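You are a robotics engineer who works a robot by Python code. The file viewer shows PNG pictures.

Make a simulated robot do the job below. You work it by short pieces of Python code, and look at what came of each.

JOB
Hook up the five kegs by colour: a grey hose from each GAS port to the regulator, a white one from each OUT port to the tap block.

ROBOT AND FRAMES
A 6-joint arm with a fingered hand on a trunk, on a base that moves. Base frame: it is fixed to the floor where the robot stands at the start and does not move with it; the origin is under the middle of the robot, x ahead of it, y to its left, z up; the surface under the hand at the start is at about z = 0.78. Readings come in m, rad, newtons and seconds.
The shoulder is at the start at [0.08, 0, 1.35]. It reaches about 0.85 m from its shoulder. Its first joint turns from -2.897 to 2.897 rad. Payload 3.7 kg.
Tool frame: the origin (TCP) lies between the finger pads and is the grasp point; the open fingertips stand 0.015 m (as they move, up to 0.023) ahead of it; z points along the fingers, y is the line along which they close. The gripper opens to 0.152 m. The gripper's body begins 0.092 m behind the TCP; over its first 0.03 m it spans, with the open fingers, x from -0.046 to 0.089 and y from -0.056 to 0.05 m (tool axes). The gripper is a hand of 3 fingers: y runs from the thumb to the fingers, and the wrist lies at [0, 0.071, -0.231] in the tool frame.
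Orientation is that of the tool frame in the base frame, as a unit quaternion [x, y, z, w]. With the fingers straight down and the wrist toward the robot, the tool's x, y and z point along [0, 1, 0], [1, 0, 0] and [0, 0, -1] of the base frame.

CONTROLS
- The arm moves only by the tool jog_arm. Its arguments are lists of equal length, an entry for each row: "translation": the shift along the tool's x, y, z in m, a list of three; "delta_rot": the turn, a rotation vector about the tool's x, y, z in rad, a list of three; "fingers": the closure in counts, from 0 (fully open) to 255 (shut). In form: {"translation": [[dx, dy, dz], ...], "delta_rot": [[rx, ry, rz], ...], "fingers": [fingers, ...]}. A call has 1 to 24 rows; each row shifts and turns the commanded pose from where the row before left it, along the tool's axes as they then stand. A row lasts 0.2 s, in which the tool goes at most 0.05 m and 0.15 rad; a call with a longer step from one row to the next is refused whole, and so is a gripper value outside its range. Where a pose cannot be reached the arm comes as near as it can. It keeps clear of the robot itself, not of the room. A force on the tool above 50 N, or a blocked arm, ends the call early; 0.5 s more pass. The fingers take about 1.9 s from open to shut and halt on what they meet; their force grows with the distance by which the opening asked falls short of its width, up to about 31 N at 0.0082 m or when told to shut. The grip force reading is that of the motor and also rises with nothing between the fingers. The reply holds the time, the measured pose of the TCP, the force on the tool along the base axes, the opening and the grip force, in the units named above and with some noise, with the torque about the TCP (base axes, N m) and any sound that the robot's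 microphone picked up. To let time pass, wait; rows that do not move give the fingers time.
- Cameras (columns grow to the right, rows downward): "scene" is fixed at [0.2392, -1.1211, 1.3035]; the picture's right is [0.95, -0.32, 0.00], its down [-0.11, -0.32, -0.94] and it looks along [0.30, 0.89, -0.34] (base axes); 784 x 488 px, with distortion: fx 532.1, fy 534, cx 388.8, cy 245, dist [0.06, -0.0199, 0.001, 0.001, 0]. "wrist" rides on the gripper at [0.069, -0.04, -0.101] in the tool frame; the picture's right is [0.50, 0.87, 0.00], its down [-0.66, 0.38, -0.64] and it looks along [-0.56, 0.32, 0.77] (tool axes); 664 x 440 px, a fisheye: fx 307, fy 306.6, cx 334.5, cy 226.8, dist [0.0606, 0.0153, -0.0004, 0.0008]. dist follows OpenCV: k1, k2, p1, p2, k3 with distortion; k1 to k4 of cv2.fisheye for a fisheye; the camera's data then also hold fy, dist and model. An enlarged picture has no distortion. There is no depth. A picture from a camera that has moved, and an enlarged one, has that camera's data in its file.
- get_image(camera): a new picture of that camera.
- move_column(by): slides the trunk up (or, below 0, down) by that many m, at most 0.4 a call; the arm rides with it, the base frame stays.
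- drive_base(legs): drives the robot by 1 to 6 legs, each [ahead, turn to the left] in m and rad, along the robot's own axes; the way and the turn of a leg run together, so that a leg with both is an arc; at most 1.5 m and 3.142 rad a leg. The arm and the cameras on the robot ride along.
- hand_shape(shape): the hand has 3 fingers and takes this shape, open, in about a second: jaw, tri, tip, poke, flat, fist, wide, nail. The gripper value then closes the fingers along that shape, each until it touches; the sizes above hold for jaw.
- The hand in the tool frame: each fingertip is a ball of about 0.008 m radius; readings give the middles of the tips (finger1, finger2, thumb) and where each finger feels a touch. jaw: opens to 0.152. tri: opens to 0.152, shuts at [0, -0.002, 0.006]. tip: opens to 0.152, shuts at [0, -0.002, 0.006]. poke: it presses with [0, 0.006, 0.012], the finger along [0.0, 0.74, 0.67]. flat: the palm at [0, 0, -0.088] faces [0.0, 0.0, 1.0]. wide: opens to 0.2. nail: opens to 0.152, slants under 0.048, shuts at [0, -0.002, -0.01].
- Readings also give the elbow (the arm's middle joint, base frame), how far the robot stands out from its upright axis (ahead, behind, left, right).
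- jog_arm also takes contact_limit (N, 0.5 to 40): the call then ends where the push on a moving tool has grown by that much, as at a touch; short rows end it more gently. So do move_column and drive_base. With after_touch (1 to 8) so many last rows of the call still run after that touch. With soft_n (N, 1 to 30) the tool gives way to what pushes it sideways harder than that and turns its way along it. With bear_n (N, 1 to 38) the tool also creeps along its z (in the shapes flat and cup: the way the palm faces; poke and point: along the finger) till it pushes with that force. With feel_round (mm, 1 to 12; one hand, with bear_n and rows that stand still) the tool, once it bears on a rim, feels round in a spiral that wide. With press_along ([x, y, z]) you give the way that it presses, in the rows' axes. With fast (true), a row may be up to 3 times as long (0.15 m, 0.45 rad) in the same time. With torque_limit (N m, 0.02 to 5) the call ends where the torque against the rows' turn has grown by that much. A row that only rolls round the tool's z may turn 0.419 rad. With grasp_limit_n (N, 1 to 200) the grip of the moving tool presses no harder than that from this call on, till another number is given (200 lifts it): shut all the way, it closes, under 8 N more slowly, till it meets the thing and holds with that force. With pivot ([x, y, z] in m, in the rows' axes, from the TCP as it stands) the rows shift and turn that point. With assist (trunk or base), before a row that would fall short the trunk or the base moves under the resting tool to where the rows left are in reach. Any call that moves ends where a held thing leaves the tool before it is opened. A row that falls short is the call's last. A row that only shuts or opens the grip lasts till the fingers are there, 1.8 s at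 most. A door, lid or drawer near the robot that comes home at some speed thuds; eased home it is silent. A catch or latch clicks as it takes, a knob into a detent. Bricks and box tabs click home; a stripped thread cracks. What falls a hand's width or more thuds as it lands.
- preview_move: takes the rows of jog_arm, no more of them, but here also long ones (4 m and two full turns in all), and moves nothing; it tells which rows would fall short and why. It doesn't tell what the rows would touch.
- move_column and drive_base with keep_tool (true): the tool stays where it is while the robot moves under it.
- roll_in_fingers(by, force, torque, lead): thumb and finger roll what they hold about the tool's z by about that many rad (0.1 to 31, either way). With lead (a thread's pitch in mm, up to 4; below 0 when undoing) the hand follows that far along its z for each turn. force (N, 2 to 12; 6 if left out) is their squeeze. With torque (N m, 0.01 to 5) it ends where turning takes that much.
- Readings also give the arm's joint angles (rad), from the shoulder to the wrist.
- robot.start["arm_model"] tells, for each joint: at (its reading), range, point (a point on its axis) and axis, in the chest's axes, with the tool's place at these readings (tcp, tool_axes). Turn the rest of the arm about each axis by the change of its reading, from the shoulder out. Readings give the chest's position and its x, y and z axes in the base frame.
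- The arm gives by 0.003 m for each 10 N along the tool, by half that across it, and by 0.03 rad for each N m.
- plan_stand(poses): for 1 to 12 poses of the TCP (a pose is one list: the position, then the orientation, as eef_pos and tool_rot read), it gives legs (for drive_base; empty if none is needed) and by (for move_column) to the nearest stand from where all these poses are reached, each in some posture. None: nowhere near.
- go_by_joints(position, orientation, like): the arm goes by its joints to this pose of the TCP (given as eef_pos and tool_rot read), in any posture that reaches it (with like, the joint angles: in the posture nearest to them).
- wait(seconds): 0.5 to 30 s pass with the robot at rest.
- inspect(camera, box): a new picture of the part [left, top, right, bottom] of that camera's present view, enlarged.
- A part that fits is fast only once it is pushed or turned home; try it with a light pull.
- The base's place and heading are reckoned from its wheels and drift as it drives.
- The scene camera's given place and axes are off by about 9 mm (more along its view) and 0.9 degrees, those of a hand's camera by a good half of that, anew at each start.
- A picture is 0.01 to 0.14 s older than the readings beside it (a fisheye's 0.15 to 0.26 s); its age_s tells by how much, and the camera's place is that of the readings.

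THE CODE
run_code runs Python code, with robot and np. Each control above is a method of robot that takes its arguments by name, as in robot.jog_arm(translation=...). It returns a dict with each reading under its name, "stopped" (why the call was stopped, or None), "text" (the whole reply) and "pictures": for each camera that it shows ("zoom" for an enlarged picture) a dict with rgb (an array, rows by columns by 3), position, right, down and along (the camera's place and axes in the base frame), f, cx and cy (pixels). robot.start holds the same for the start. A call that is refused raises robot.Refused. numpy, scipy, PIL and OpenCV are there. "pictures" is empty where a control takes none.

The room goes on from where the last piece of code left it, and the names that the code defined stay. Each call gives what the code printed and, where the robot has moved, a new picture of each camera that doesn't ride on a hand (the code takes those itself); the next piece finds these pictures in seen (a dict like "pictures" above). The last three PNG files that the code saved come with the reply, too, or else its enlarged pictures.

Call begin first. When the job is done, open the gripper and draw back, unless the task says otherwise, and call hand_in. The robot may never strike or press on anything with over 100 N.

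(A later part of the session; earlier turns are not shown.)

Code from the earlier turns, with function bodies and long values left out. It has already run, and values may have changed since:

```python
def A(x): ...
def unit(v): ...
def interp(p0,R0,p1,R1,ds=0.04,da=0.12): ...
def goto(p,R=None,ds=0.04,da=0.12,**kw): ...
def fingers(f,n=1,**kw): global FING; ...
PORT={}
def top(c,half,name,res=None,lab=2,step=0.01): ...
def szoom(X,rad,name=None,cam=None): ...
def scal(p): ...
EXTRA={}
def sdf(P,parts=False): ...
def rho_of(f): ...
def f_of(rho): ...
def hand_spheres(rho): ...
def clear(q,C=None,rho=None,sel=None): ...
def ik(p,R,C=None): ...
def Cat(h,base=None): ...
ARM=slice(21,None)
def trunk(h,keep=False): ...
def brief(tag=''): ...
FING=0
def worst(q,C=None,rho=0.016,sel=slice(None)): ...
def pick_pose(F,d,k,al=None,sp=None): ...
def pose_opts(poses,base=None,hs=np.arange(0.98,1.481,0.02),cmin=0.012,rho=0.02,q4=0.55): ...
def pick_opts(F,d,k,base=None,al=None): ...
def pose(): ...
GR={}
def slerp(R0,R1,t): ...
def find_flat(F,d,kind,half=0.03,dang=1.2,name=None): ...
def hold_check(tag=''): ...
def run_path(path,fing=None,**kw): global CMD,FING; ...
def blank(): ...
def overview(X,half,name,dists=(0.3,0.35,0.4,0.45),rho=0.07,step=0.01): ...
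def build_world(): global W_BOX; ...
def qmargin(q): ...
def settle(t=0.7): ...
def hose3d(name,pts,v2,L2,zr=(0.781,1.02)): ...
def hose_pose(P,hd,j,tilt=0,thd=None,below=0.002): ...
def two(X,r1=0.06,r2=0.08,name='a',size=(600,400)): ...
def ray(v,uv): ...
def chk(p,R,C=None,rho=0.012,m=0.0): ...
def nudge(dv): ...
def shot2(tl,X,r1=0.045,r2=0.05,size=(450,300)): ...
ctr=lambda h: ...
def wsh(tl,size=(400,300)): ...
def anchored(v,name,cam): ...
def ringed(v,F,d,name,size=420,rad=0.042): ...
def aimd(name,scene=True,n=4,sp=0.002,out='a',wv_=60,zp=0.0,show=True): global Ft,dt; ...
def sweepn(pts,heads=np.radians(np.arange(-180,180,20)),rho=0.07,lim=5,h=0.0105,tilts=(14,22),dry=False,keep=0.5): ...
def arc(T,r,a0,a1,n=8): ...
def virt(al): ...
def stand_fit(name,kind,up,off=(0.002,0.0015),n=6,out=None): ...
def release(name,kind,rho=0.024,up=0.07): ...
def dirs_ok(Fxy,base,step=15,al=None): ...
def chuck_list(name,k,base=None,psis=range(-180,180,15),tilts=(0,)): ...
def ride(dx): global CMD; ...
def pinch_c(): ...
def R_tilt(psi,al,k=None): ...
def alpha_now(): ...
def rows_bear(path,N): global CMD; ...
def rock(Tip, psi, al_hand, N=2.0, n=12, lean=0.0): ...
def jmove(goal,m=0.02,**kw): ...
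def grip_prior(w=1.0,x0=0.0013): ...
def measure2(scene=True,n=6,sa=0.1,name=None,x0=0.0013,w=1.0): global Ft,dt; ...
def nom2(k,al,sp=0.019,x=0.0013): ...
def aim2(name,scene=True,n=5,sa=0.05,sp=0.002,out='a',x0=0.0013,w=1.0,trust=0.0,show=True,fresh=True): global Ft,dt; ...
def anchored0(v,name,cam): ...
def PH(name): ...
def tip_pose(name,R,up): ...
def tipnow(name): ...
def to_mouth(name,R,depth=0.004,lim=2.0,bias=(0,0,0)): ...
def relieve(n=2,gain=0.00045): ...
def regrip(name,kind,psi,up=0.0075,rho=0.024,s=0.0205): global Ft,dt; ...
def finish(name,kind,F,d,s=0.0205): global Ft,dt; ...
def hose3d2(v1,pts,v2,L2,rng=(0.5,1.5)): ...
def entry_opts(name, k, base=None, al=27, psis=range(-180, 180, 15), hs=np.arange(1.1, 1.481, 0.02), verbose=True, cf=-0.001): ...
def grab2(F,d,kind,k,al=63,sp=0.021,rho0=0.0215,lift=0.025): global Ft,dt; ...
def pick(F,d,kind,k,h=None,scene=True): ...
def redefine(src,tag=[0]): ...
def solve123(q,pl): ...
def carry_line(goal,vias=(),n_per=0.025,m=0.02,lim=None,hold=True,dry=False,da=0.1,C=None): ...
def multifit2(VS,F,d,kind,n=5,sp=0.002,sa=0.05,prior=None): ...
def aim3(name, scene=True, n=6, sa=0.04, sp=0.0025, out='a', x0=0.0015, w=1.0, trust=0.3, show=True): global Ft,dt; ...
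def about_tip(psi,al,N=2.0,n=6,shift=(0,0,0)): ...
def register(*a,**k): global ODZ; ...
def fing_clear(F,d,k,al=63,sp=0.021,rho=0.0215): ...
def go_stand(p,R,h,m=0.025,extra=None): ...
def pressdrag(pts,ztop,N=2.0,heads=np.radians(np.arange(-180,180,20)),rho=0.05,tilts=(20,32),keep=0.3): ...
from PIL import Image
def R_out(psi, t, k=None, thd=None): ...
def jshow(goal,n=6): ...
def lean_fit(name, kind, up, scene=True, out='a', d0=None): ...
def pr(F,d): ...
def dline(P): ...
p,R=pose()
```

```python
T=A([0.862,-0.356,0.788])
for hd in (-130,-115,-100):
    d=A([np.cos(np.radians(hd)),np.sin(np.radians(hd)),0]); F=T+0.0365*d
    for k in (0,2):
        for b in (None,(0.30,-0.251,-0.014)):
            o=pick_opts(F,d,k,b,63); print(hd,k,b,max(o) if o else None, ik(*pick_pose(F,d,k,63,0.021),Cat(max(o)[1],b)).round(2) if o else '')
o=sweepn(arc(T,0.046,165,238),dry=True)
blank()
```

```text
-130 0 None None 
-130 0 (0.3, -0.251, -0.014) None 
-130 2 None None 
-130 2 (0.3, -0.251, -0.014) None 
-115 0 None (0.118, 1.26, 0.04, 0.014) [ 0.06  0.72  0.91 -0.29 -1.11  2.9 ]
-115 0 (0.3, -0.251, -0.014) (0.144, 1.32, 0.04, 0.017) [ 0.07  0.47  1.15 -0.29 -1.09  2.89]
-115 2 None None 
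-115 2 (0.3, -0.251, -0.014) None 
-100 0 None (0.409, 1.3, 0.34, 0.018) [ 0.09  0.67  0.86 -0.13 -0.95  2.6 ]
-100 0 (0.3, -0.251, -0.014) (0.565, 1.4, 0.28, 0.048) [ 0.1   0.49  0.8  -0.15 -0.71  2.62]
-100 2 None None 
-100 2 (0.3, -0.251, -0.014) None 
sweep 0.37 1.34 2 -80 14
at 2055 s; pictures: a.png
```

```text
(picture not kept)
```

```python
ride(0.065); top((0.81,-0.36,0.788),0.13,'b')
F,d=find_flat(A([0.827,-0.363,0.788]),unit(A([-0.98,-0.19,0])),'g',dang=0.4); T=F-0.0365*d; print(T)
sweepn(arc(T,0.046,165,254,10))
settle(0.5); top((0.84,-0.37,0.788),0.09,'a')
```

```text
ride clearance 0.06307647709429794
None {} [ 0.2973 -0.2486 -0.0067]
found 0.62 [ 0.8245 -0.3633  0.788 ] [-0.9795 -0.2013  0.    ] [(174, 193, 194)]
[ 0.8603 -0.356   0.788 ]
sweep 0.51 1.4 2 -80 22
in F [0.5, 0.5, 0.0] open 0.1252 grip 0.0 rho [70.1 70.3 71.3] tz [6.  6.8 7. ] h [50.2 49.7  9.7] touch []
swept F [0.6, 0.1, 0.0] open 0.1252 grip 0.0 rho [70.1 70.3 71.3] tz [6.  6.8 7. ] h [49.5 49.3  8.8] touch []
at 2078 s; pictures: scene, b.png, a.png
```

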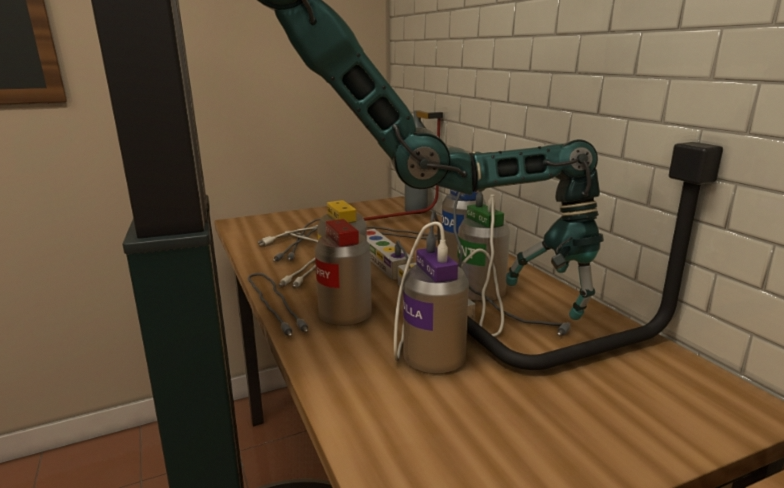

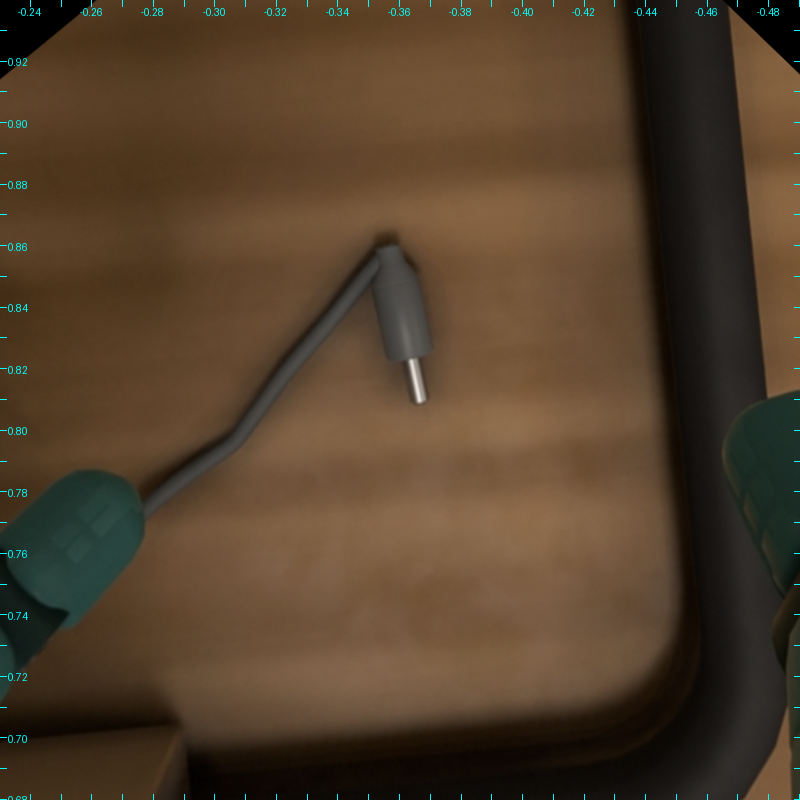

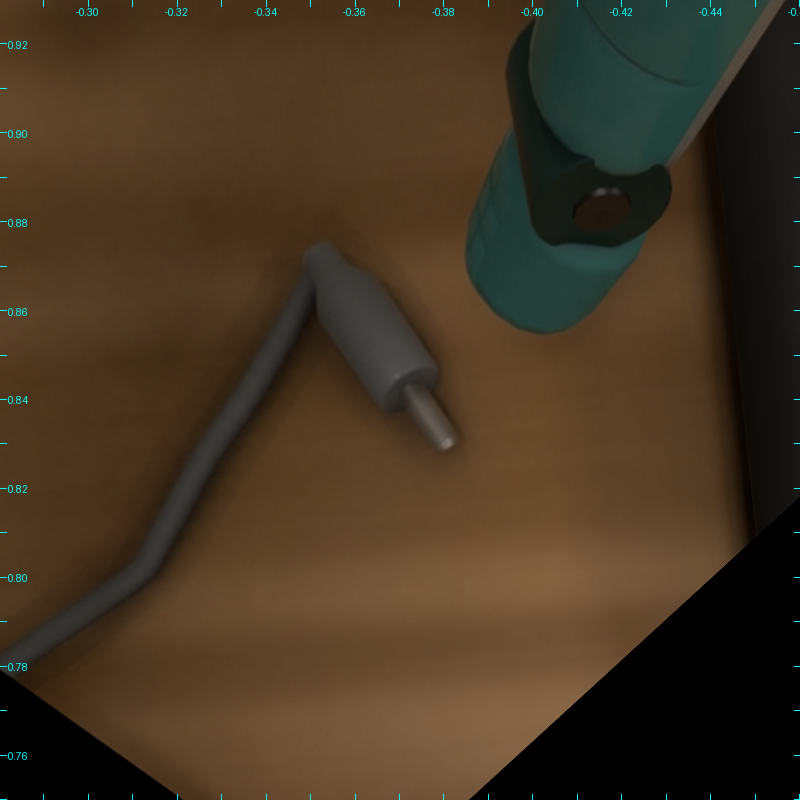

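```python
Image.fromarray(szoom(A([0.76,-0.28,0.87]),0.15)['rgb']).save('b.png')
p,R=pose(); goto(p+[0,0,0.08],R)
overview((0.77,-0.27),0.18,'a',dists=(0.35,0.4,0.45),step=0.02)
```

```text
at 2089 s; pictures: scene, b.png, a.png
```

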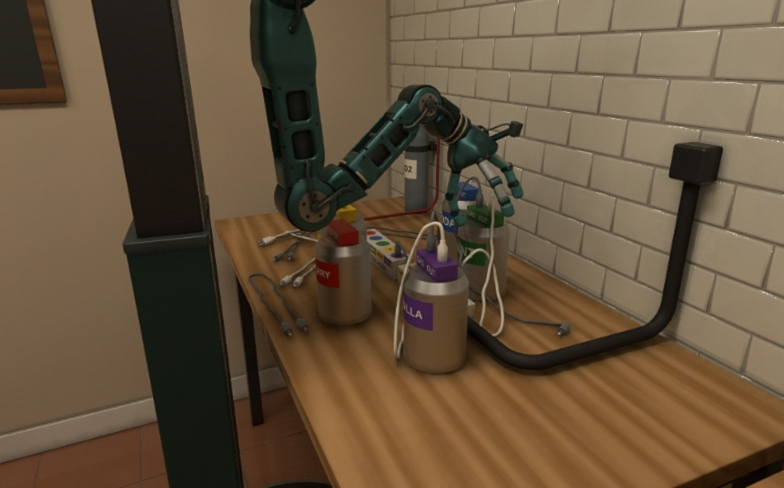

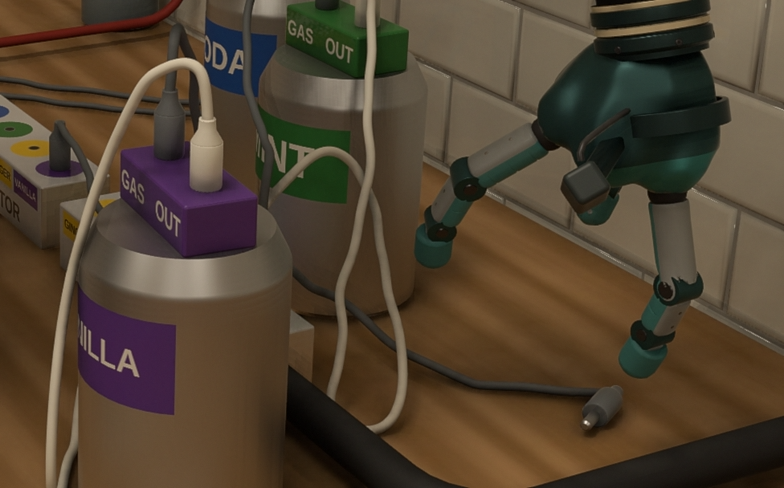

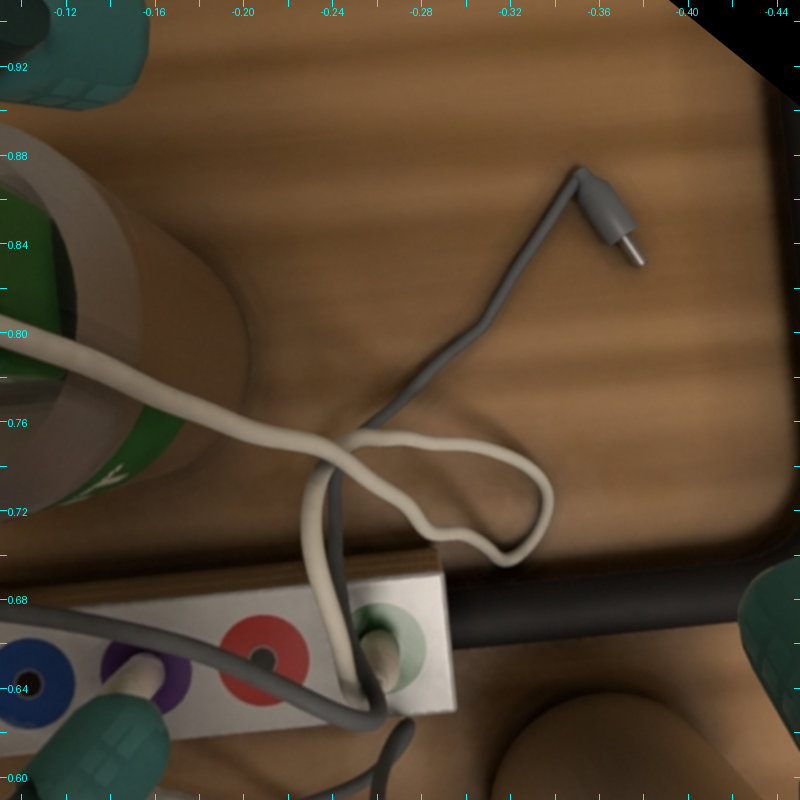

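```python
F,d=find_flat(A([0.842,-0.371,0.788]),unit(A([-0.85,-0.53,0])),'g',dang=0.4); T=F-0.0365*d; print(T)
pts=[T[:2]+r*A([np.cos(a),np.sin(a)]) for r,a in zip(np.linspace(0.043,0.031,9),np.radians(np.linspace(185,250,9)))]
sweepn(pts,heads=np.radians([-100,-80,-60,-40]))
settle(0.5); top((0.85,-0.37,0.788),0.09,'a')
```

```text
found 0.87 [ 0.8431 -0.3705  0.788 ] [-0.8247 -0.5656  0.    ] [(200, 228, 248)]
[ 0.8732 -0.3499  0.788 ]
sweep 0.56 1.42 2 -60 14
in F [0.7, -0.3, 0.5] open 0.1247 grip 0.1 rho [69.7 70.3 71.3] tz [6.  6.8 7. ] h [37.1 36.6 10.7] touch []
swept F [-0.1, -0.1, 0.9] open 0.1248 grip 0.0 rho [69.7 70.3 71.3] tz [6.  6.8 7. ] h [35.9 35.6  9.6] touch []
at 2110 s; pictures: scene, a.png
```

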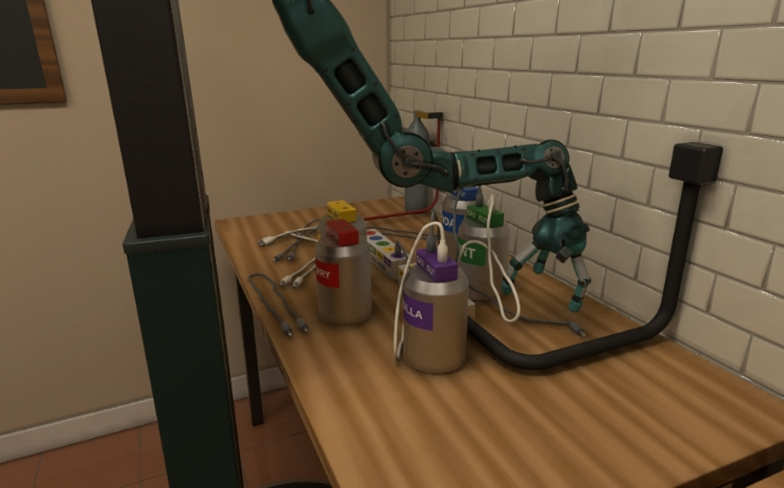

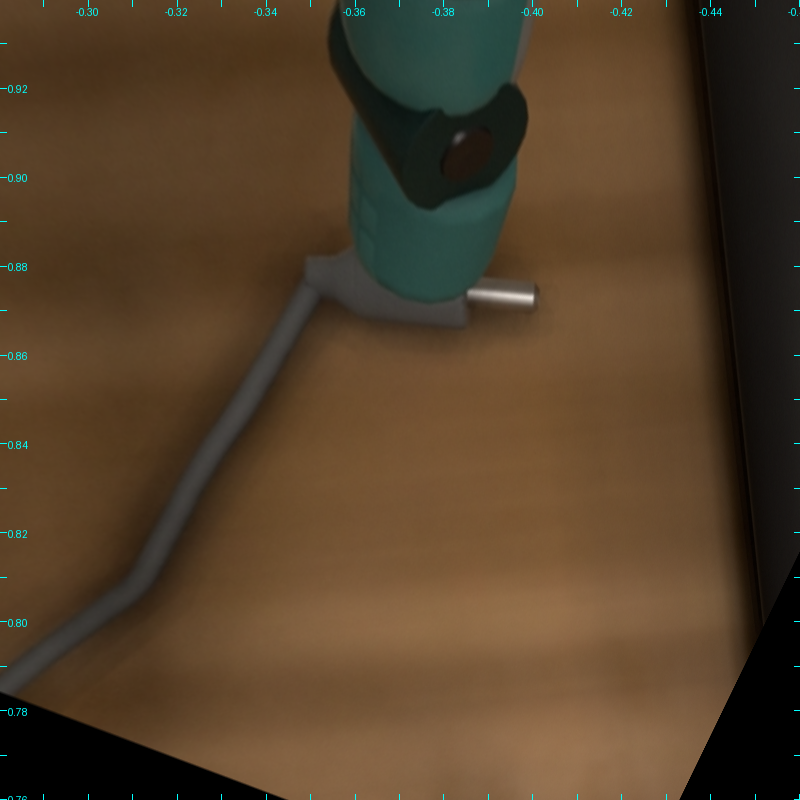

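```python
F=A([0.8745,-0.385,0.788]); d=unit(A([-0.1,-1,0])); o=pick_opts(F,d,0,None,63); print(o)
entry_opts('reg_green',0,psis=[-60,-45,-30,-15,0])
ok=pick(F,d,'g',0,max(o)[1])
Image.fromarray(szoom(A([0.78,-0.30,0.87]),0.15)['rgb']).save('b.png')
```

```text
[(0.386, 1.32, 0.44, 0.014), (0.431, 1.34, 0.44, 0.022), (0.496, 1.36, 0.43, 0.033), (0.531, 1.38, 0.31, 0.038), (0.366, 1.4, 0.13, 0.038)]
   0 (0.453, -60, 1.48, 0.002, 0.007, [-0.69, 0.21, 1.02, 1.08, -0.66, 2.23], (1.38, 1.48))
   0 (0.47, -45, 1.46, 0.002, 0.007, [-0.64, 0.3, 0.98, 1.08, -0.94, 2.09], (1.38, 1.48))
   0 (0.565, -30, 1.44, 0.002, 0.008, [-0.63, 0.4, 0.89, 1.06, -1.18, 1.96], (1.36, 1.46))
   0 (0.577, -15, 1.4, 0.002, 0.009, [-0.63, 0.49, 0.89, 1.02, -1.44, 1.92], (1.34, 1.42))
   0 (0.34, 0, 1.36, 0.002, 0.009, [-0.66, 0.6, 0.86, 0.98, -1.68, 1.85], (1.3, 1.38))
trunk 1.38 [(0.531, 1.38, 0.31, 0.038)]
plug [ 0.8754 -0.3825  0.788 ] [-0.0918 -0.9958  0.    ] [(127, 134, 197)] moved [0.0009 0.0025 0.    ]
STOP: stopped in row 20: the force on the tool changed by as much as was asked; the commanded po
down F [0.36, 0.3, 1.84] open 0.0268 grip 0.0 rho [21.7 21.9 22.1] tz [ -9.8 -10.4  -9.8] h [23.   8.7  8.1] touch [None, [-24, 8, -2], [-5, -25, -3]]
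   off along -0.4 lat 0.4 z -2.3
shut F [-0.15, -0.32, 2.11] open 0.0181 grip 4.5 rho [16.  16.  17.9] tz [ -9.3  -9.8 -11.1] h [20.2  9.5 10.2] touch [[10, 5, -4], [-11, 2, -7], [-4, -11, -10]]
lift F [-0.08, 0.2, -0.29] open 0.0162 grip 7.5 rho [14.4 15.2 16.2] tz [-10.1 -10.2 -11.3] h [43.1 33.4 34.2] touch [[8, 3, -4], [-10, 2, -8], [-4, -10, -8]]
held True
  fit 181 tip [18.5  9.9  9.3] [0.7287 0.4184 0.5422] [(96, 107, 194), (88, 92, 157)] [[1.3, -0.3]]
  fit 178 tip [18.5  9.8  9.2] [0.7286 0.4198 0.5413] [(95, 106, 193), (86, 91, 158)] [[1.3, -0.2]]
alpha 57.2 side -0.1  sp 19.3  axis offset from pinch (u,v,z) mm [-0.7 -0.2  1.1]
at 2138 s; pictures: scene, a.png, b.png
```

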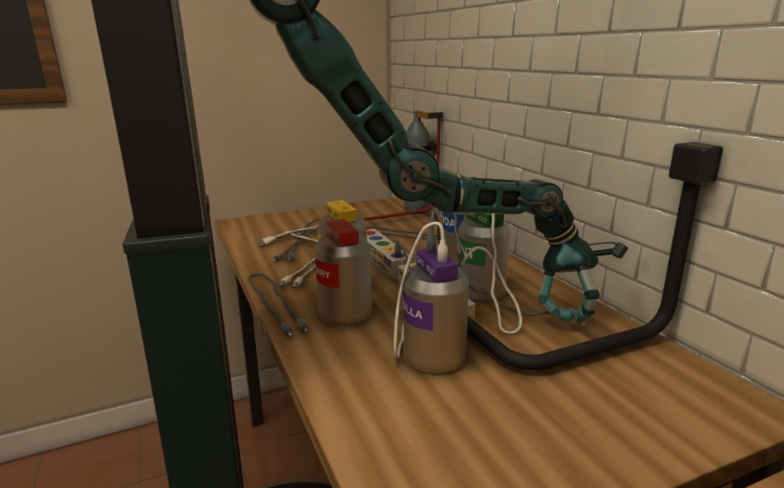

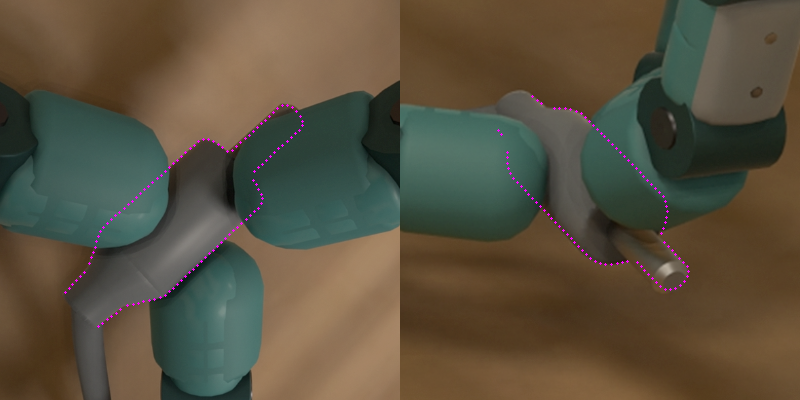

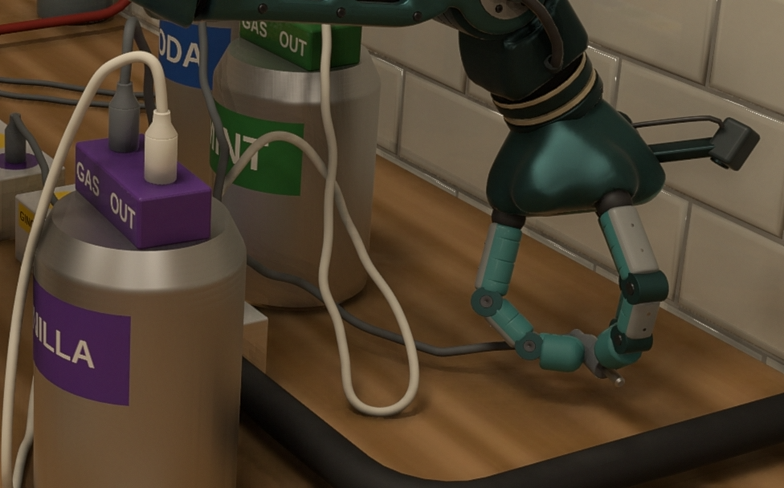

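```python
NAME='reg_green'
p,R=pose(); goto(p+[-0.01,0,0.05],R,ds=0.02)
for P,ps in [((0.82,-0.45,0.865),-95),((0.74,-0.50,0.87),-90),((0.69,-0.51,0.89),-85)]:
    g=(A(P),R_out(ps,27)); q=ik(*g); print(round(qmargin(q),2),worst(q,None,0.016)); assert clear(q,None,0.016)>0.012
    goto(*g,ds=0.025); hold_check(); brief()
Image.fromarray(szoom(A([0.74,-0.33,0.88]),0.17)['rgb']).save('b.png')
w=robot.get_image(camera='wrist')['pictures']['wrist']; Image.fromarray(w['rgb']).save('a.png')
```

```text
0.59 (35, 35, 0.0144)
 F [-0.3, -0.8, -0.8] open 0.0167 grip 7.5 rho [14.8 15.2 16.2] tz [-11.1 -10.2 -11.3] h [101.5  90.8  91.4] touch [[10, 3, -4], [-10, 2, -7], [-4, -11, -9]]
0.35 (37, 34, 0.0125)
STOP: stopped in row 4: the arm was blocked (forearm on something outside); the commanded pose i
goto err [-0.0282 -0.015  -0.0216] [0.0167 0.0221 0.0172]
 F [0.3, 0.3, -0.6] open 0.016 grip 8.0 rho [14.8 15.2 16.2] tz [-11.1 -10.2 -11.3] h [128.3 116.9 118.3] touch [[8, 3, -4], [-10, 2, -7], [-4, -10, -9]]
0.22 (37, 34, 0.0298)
 F [-0.9, 0.4, -0.9] open 0.0163 grip 7.7 rho [14.8 15.2 16.2] tz [-11.1 -10.2 -11.3] h [127.6 116.8 117.6] touch [[9, 4, -4], [-11, 2, -7], [-4, -11, -9]]
at 2145 s; hardest press of base, trunk or arm so far: 52 N; pictures: scene, b.png, a.png
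```

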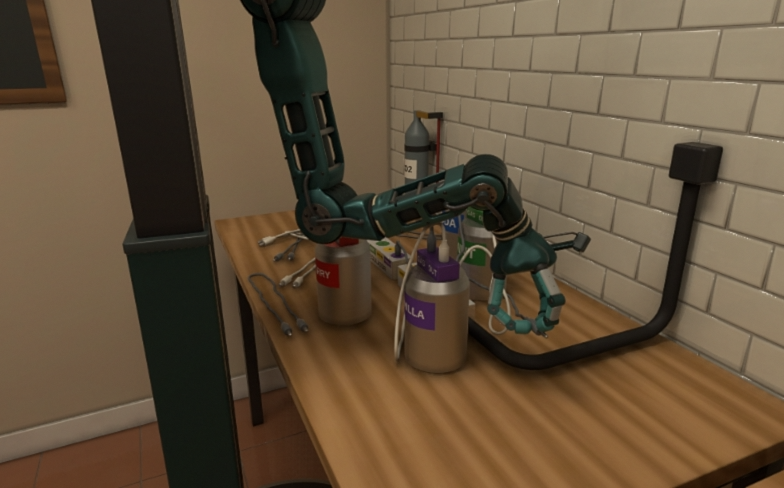

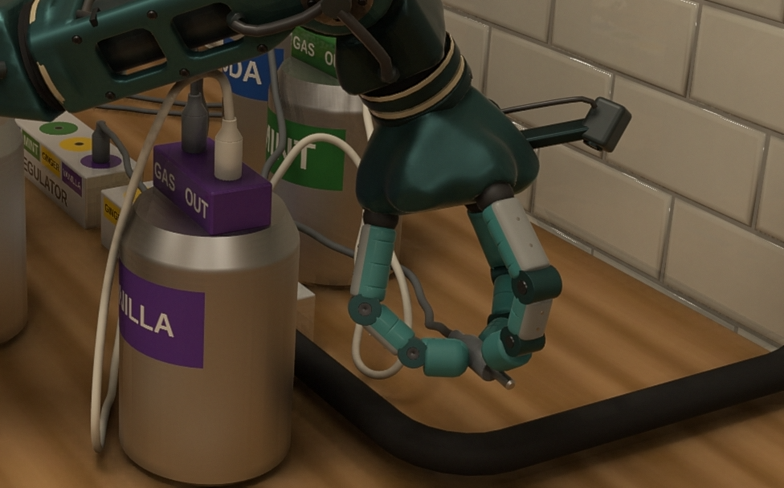

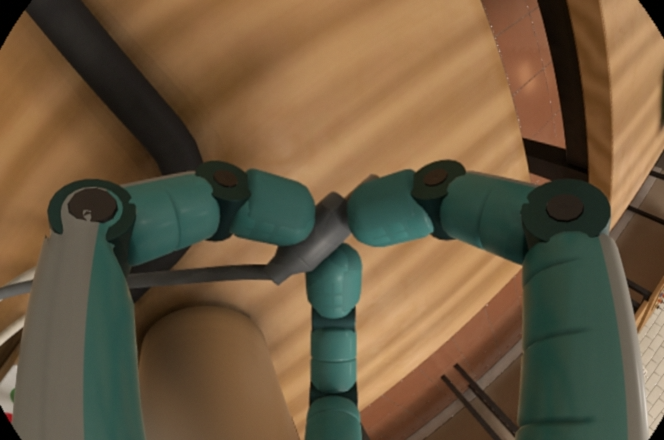

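```python
def sgoto(p,R,m=0.025,mh=0.008,rho=None,**kw):
    # straight move, checked all along: arm clearance m, hand clearance mh
    p0,R0=pose(); rho=max(0.016,rho_of(FING)) if rho is None else rho; ca=[];ch=[];mg=[]
    for t in np.linspace(0,1,13):
        q=ik(p0+(A(p)-p0)*t,slerp(R0,R,t)); assert q is not None,'no ik'; ca.append(clear(q,None,rho,ARM)); ch.append(clear(q,None,rho)); mg.append(qmargin(q))
    assert min(ca[1:])>min(m,ca[0]-0.002),('arm',np.round(ca,3)); assert min(ch[1:])>min(mh,ch[0]-0.002),('hand',np.round(ch,3)); assert min(mg[1:])>min(0.0,mg[0]-0.01),('margin',np.round(mg,2))
    r=goto(A(p),R,**kw); assert not r['stopped'],r['stopped']; return r
trunk(1.44); settle(0.5); brief()
ims=[szoom(A([0.58,-0.367,0.99]),0.05)['rgb'],szoom(A([0.74,-0.33,0.88]),0.15)['rgb']]; Image.fromarray(ims[0]).save('a.png'); Image.fromarray(ims[1]).save('b.png')
```

```text
F [0.13, 0.0, -0.92] open 0.0162 grip 7.5 rho [14.8 15.2 16.2] tz [-11.1 -10.2 -11.3] h [183.2 172.4 173.2] touch [[9, 4, -4], [-10, 2, -7], [-4, -11, -9]]
at 2146 s; hardest press of base, trunk or arm so far: 52 N; pictures: scene, a.png, b.png
```

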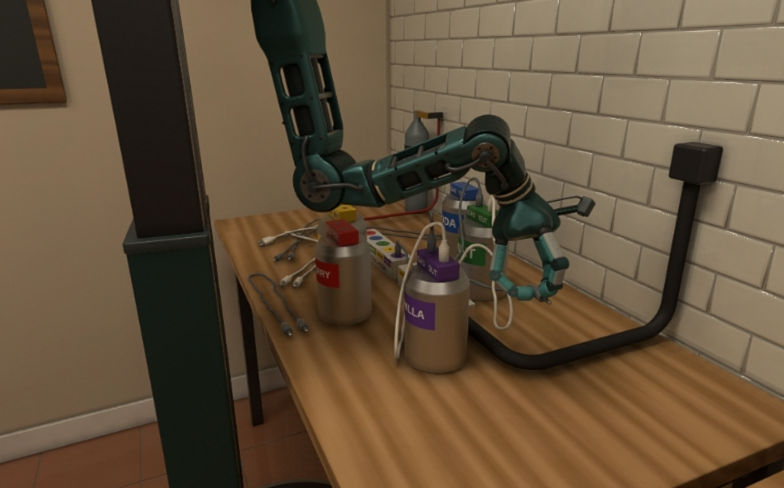

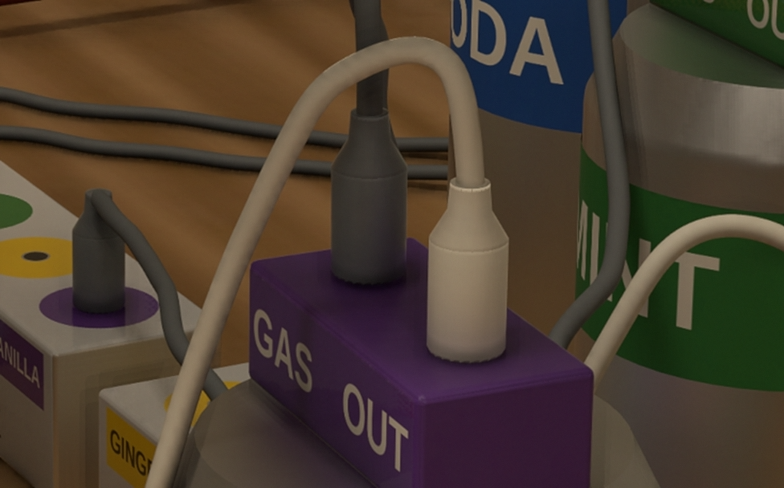

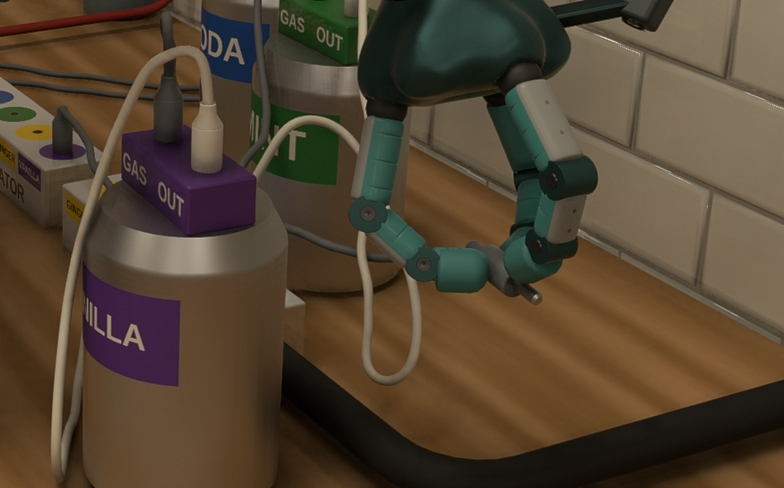

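```python
for nm in ('gas_purple','out_purple','gas_green','out_green'):
    P=PORT[nm]; EXTRA[nm]=(P+[0,0,0.006],P+[0,0,0.052],0.010)
build_world()
g=GR['g']
sgoto((0.80,-0.45,0.92),R_out(-92,27),ds=0.02); sgoto(g[0]+[0,0,0.07],g[1],ds=0.02,m=0.015); hold_check()
trunk(1.38,keep=True); print(worst(ik(*g),None,0.02))
sgoto(g[0]+[0,0,0.015],g[1],ds=0.01,m=0.012,mh=0.0)
r=run_path(interp(*pose(),g[0]+[0,0,-0.005],g[1],0.002),contact_limit=2); settle(0.5); brief('down')
fingers(f_of(0.024),2,grasp_limit_n=5); settle(0.5); p,R=pose(); goto(p+[0,0,0.06],R,ds=0.01); settle(0.5)
Image.fromarray(szoom(A([0.78,-0.30,0.87]),0.15)['rgb']).save('b.png'); SC=scal(szoom(A([0.78,-0.30,0.87]),0.15))
```

```text
(9, 0, 0.002)
STOP: stopped in row 11: the force on the tool changed by as much as was asked; the commanded po
down F [0.0, -0.08, 0.71] open 0.0155 grip 8.2 rho [14.8 15.6 16.2] tz [-11.1 -10.3 -11.3] h [22.4 11.9 12.5] touch [[9, 5, -4], [-11, 2, -8], [-3, -10, -10]]
at 2161 s; hardest press of base, trunk or arm so far: 52 N; pictures: scene, b.png
```

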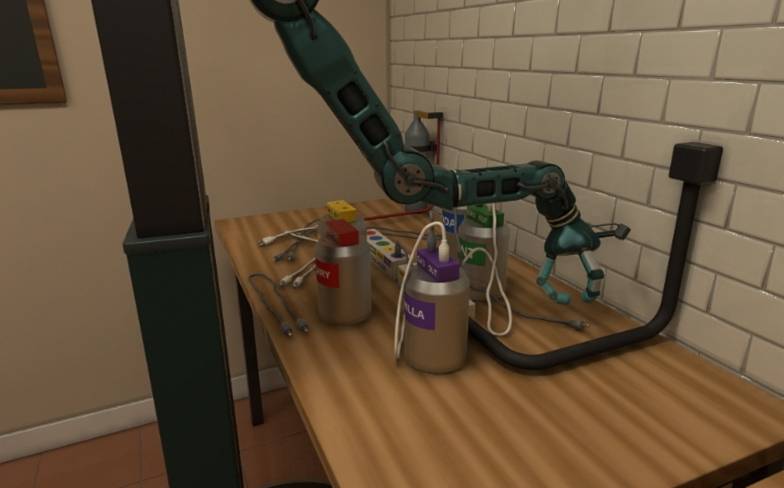

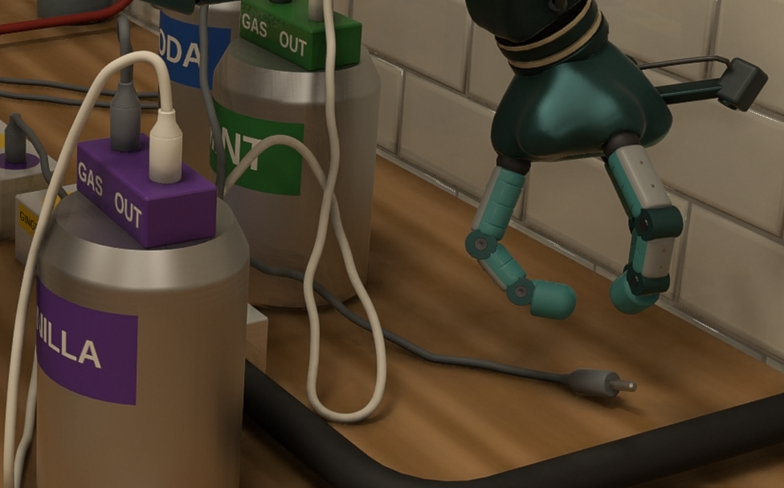

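```python
p,R=pose(); sgoto(p+[0,0,0.08],R)
overview((0.77,-0.30),0.14,'a',dists=(0.33,0.38,0.43),step=0.02)
z=szoom(A([0.76,-0.30,0.86]),0.12); SC=scal(z); Image.fromarray(z['rgb']).save('b.png')
```

```text
at 2166 s; hardest press of base, trunk or arm so far: 52 N; pictures: scene, a.png, b.png
```

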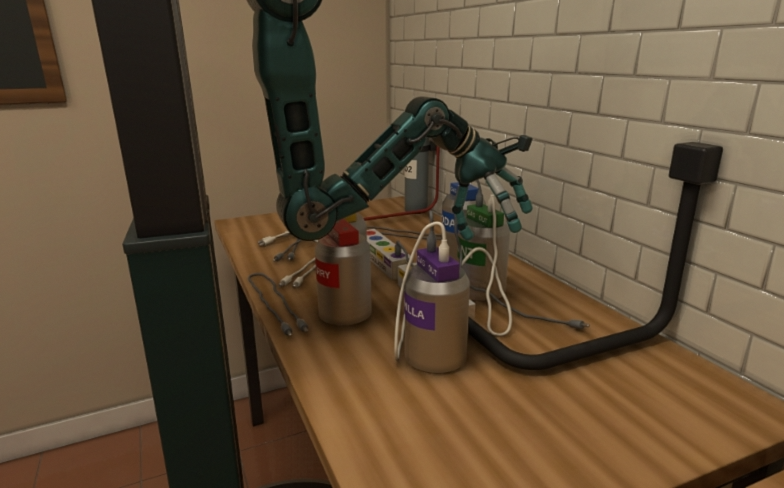

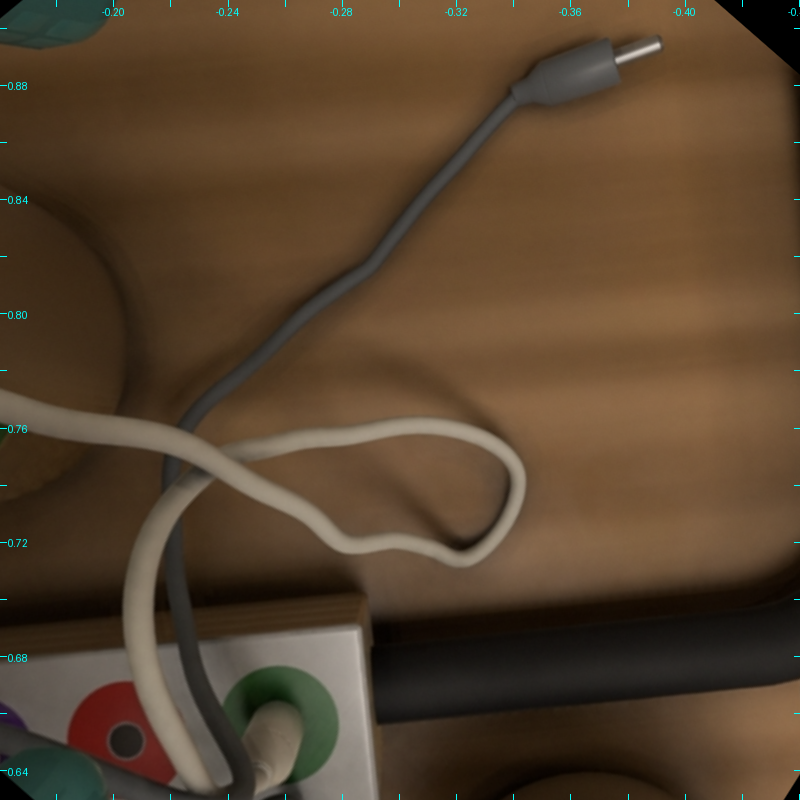

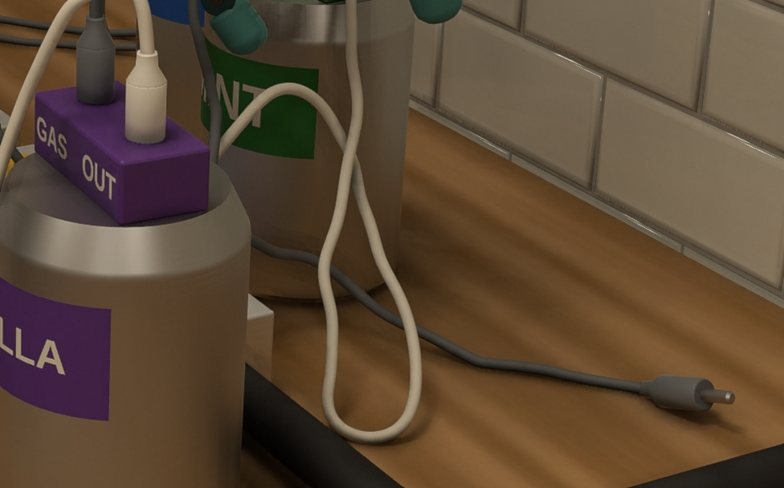

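```python
S1=hose3d('a',[(140,590),(170,500),(240,452),(320,438),(420,425),(480,437),(517,475)],SC,[(222,148),(255,107),(290,88),(320,103),(345,145),(362,200),(380,260),(405,315),(416,380),(405,422),(375,440)])
S2=hose3d('a',[(0,405),(120,430),(200,452),(290,505),(350,545),(460,560)],SC,[(350,-30),(352,50),(355,130),(345,185),(328,245),(324,275),(332,330),(329,400),(345,430)])
G=hose3d('a',[(190,650),(175,540),(178,440),(250,365),(370,268)],SC,[(220,225),(255,243),(310,260),(350,288),(410,328),(480,362),(540,368)])
blank()
```

```text
(140, 590) [ 0.7314 -0.2489  0.924 ] 0.9
(170, 500) [ 0.7476 -0.251   0.909 ] 0.5
(240, 452) [ 0.7566 -0.2615  0.884 ] 0.0
(320, 438) [ 0.759  -0.2785  0.858 ] 0.0
(420, 425) [ 0.7619 -0.3063  0.829 ] 0.1
(480, 437) [ 0.7576 -0.3262  0.81  ] 0.0
(517, 475) [ 0.7473 -0.3349  0.836 ] 0.1
(0, 405) [ 0.7679 -0.2316  0.947 ] 0.2
(120, 430) [ 0.763 -0.245  0.924] 0.2
(200, 452) [ 0.7578 -0.2574  0.909 ] 0.2
(290, 505) [ 0.7467 -0.2769  0.911 ] 0.0
(350, 545) [ 0.739  -0.2899  0.916 ] 0.0
(460, 560) [ 0.7168 -0.32    0.805 ] 0.1
(190, 650) [ 0.7001 -0.242   0.853 ] 0.7
(175, 540) [ 0.7279 -0.2333  0.835 ] 0.8
(178, 440) [ 0.757  -0.2305  0.82  ] 0.4
(250, 365) [ 0.7814 -0.25    0.802 ] 0.5
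(370, 268) [ 0.8166 -0.2895  0.784 ] 0.2
at 2166 s; hardest press of base, trunk or arm so far: 52 N; pictures: a.png
```

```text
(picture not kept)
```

```python
Pg=A([0.761,-0.311,0.824]); out=[]; H=hand_spheres(0.024)
for Pe in (A([0.885,-0.25,0.835]),A([0.87,-0.26,0.835])):
  for j in range(3):
    for hd in (-180,-160,-20,0,20):
      for tl,thd in [(0,0),(15,0),(20,-45),(20,45),(30,45),(20,90),(30,20)]:
        g=hose_pose(Pg,np.radians(hd),j,tl,np.radians(thd),below=0.006); g2=(g[0]+Pe-Pg,g[1])
        c=min((sdf(x[0]+H[:,:3]@x[1].T)-H[:,3]).min() for x in (g,g2))
        if c<0.004: continue
        o=pose_opts([g,(g[0]+[0,0,0.07],g[1]),(g2[0]+[0,0,0.06],g[1]),g2],cmin=0.02)
        if o: out.append((max(o),Pe[0],j,hd,tl,thd,round(c,3)))
out.sort(reverse=True)
for o in out[:12]: print(o)
blank()
```

```text
at 2166 s; hardest press of base, trunk or arm so far: 52 N; pictures: a.png
```

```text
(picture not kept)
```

```python
out=[]
for Pe in (A([0.875,-0.26,0.86]),):
  for j in range(3):
    for hd in range(-180,180,20):
      if min(abs(hd)%180,180-abs(hd)%180)>41: continue
      for tl,thd in [(0,0),(15,0),(20,-45),(20,45),(30,45),(20,90),(30,20),(35,-20)]:
        g=hose_pose(Pg,np.radians(hd),j,tl,np.radians(thd),below=0.006); g2=(g[0]+Pe-Pg,g[1])
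        c=min((sdf(x[0]+H[:,:3]@x[1].T)-H[:,3]).min() for x in (g,g2))
        if c<0.002: continue
        o1=pose_opts([g,(g[0]+[0,0,0.07],g[1])],cmin=0.015); o2=pose_opts([(g2[0]+[0,0,0.04],g[1]),g2],cmin=0.015)
        if o1 and o2: out.append((min(max(o1)[0],max(o2)[0]),j,hd,tl,thd,round(c,3),max(o1),(min(x[1] for x in o1),max(x[1] for x in o1)),max(o2),(min(x[1] for x in o2),max(x[1] for x in o2))))
out.sort(reverse=True)
for o in out[:12]: print(o)
blank()
```

```text
(0.561, 0, 160, 20, 90, np.float64(0.01), (0.561, 1.48, 0.38, 0.044), (1.42, 1.48), (0.6, 1.4, 0.31, 0.062), (1.28, 1.42))
(0.532, 1, 40, 20, 90, np.float64(0.007), (0.532, 1.48, 0.41, 0.039), (1.42, 1.48), (0.6, 1.4, 0.35, 0.061), (1.28, 1.44))
(0.503, 0, -180, 20, 90, np.float64(0.017), (0.503, 1.48, 0.43, 0.034), (1.44, 1.48), (0.6, 1.42, 0.37, 0.063), (1.32, 1.46))
(0.454, 0, 140, 20, 90, np.float64(0.017), (0.454, 1.46, 0.3, 0.026), (1.4, 1.48), (0.477, 1.38, 0.18, 0.055), (1.34, 1.38))
(0.434, 0, -40, 0, 0, np.float64(0.02), (0.491, 1.48, 0.21, 0.047), (1.46, 1.48), (0.434, 1.38, 0.31, 0.022), (1.36, 1.42))
(0.414, 1, 20, 20, 90, np.float64(0.012), (0.414, 1.46, 0.29, 0.021), (1.4, 1.48), (0.497, 1.38, 0.2, 0.06), (1.34, 1.4))
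(0.41, 1, -140, 15, 0, np.float64(0.017), (0.41, 1.48, 0.28, 0.021), (1.48, 1.48), (0.455, 1.42, 0.33, 0.026), (1.38, 1.44))
(0.404, 1, -160, 0, 0, np.float64(0.017), (0.471, 1.46, 0.28, 0.032), (1.44, 1.48), (0.404, 1.38, 0.31, 0.017), (1.34, 1.4))
(0.401, 0, -160, 20, 90, np.float64(0.021), (0.401, 1.48, 0.33, 0.017), (1.48, 1.48), (0.6, 1.44, 0.36, 0.066), (1.36, 1.46))
(0.39, 1, -180, 0, 0, np.float64(0.014), (0.474, 1.48, 0.36, 0.029), (1.46, 1.48), (0.39, 1.4, 0.41, 0.015), (1.4, 1.44))
(0.379, 0, -20, 15, 0, np.float64(0.014), (0.379, 1.48, 0.28, 0.017), (1.48, 1.48), (0.44, 1.42, 0.34, 0.023), (1.38, 1.44))
(0.356, 2, -140, 30, 45, np.float64(0.008), (0.356, 1.48, 0.25, 0.017), (1.46, 1.48), (0.384, 1.42, 0.19, 0.032), (1.38, 1.44))
at 2166 s; hardest press of base, trunk or arm so far: 52 N; pictures: a.png
```

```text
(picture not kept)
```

```python
g=hose_pose(Pg,np.radians(180),0,20,np.radians(90),below=0.006); fingers(f_of(0.022)); ap=g[0]-0.06*g[1][:,2]
go_stand(ap,g[1],1.48,m=0.03)
sgoto(*g,m=0.02,mh=0.004,ds=0.005,contact_limit=3); settle(0.5); brief('at hose'); two(Pg,0.05,0.07,name='b')
fingers(255,2,grasp_limit_n=6); settle(0.5); brief('shut'); two(Pg,0.05,0.07,name='a')
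```

```text
at hose F [-0.31, -0.17, -0.17] open 0.0289 grip 0.1 rho [23.1 23.1 22.7] tz [ -9.9 -10.4 -10.2] h [37.9 45.3 31.6] touch []
shut F [0.01, 0.04, 0.0] open 0.0038 grip 5.5 rho [10.2  9.8 11.3] tz [ -9.8 -10.7  -9.2] h [37.6 41.6 33.9] touch []
at 2184 s; hardest press of base, trunk or arm so far: 52 N; pictures: scene, b.png, a.png
```

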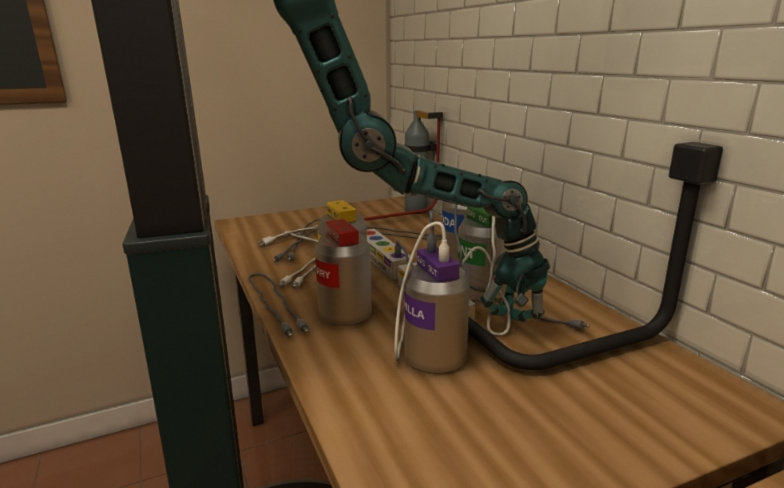

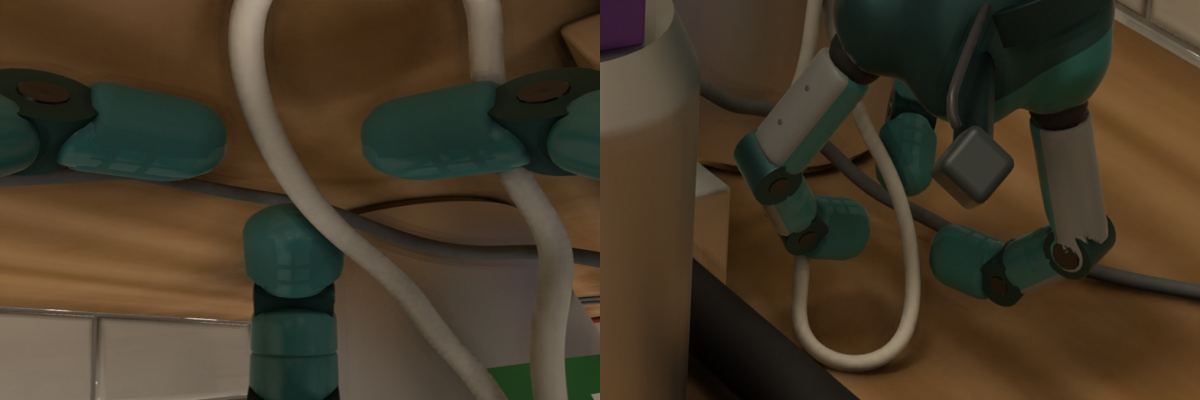

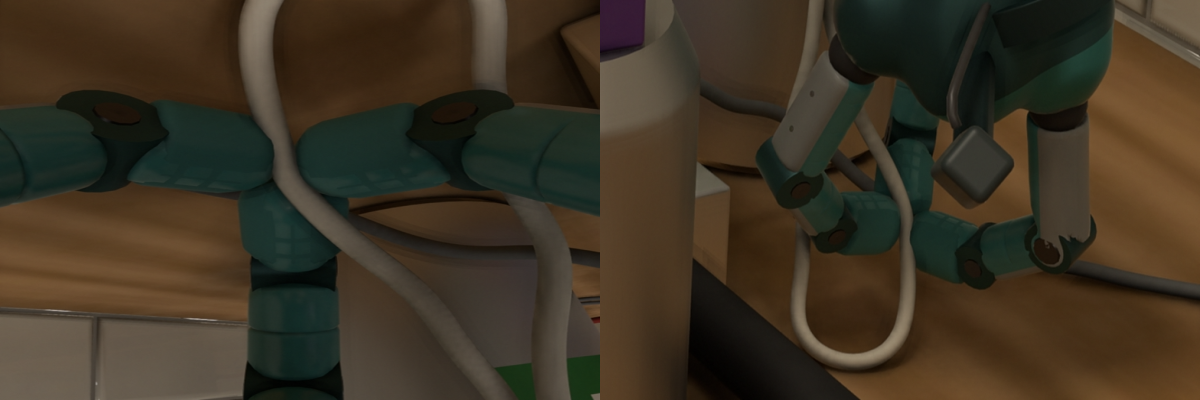

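```python
p,R=pose(); off=p-Pg
sgoto(p+[0,0,0.065],R,ds=0.01); trunk(1.43,keep=True)
sgoto(A([0.85,-0.29,0.89])+off,R,ds=0.012); brief()
for P in [(0.89,-0.245,0.885),(0.895,-0.235,0.845)]:
    q=ik(A(P)+off,R); print(qmargin(q),worst(q,None,0.024))
trunk(1.39,keep=True)
sgoto(A([0.89,-0.245,0.885])+off,R,ds=0.01); sgoto(A([0.895,-0.235,0.84])+off,R,ds=0.008); settle(0.5); brief()
two(A([0.85,-0.27,0.83]),0.1,0.14,name='a')
```

```text
F [-0.8, -0.6, -0.7] open 0.0038 grip 5.9 rho [ 9.5  9.8 11.3] tz [-10.2 -10.7  -9.2] h [101.8 105.2  97.5] touch []
0.49612311348424176 (4, 13, 0.0459)
0.059030041121072685 (4, 13, 0.0387)
 F [-4.11, -0.97, 1.16] open 0.0033 grip 5.8 rho [11.   8.6 11.3] tz [-10.3 -10.8  -9.2] h [54.9 57.7 50.4] touch []
at 2195 s; hardest press of base, trunk or arm so far: 52 N; pictures: scene, a.png
```

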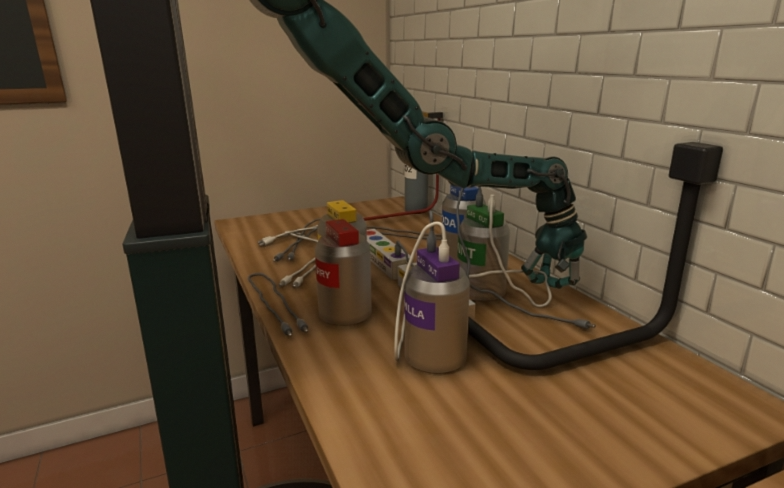

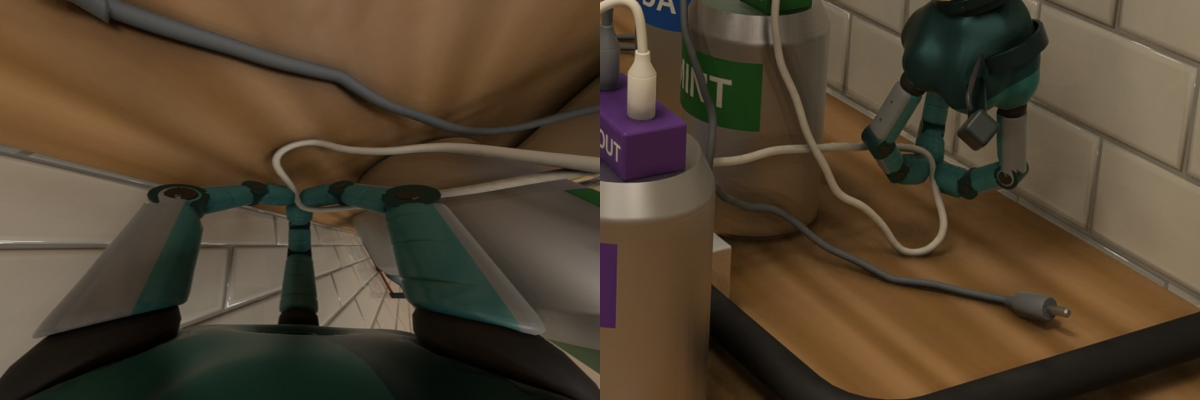

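```python
p,R=pose(); sgoto(p+[-0.02,0,0.0],R,ds=0.005); settle(0.5); brief('eased')
fingers(f_of(0.026),2); settle(0.7); p,R=pose(); sgoto(p+[0.005,-0.02,0.08],R,ds=0.008,m=0.02); settle(1); brief()
two(A([0.85,-0.29,0.83]),0.1,0.16,name='a')
```

```text
eased F [0.14, -0.23, 0.87] open 0.0033 grip 5.9 rho [11.   8.6 11.3] tz [-10.3 -10.8  -9.2] h [55.4 58.2 50.9] touch []
 F [-0.12, 0.09, 0.18] open 0.0357 grip 0.0 rho [26.3 26.1 26.2] tz [-10.   -9.8  -9.9] h [134.3 141.9 126.6] touch []
at 2203 s; hardest press of base, trunk or arm so far: 52 N; pictures: scene, a.png
```

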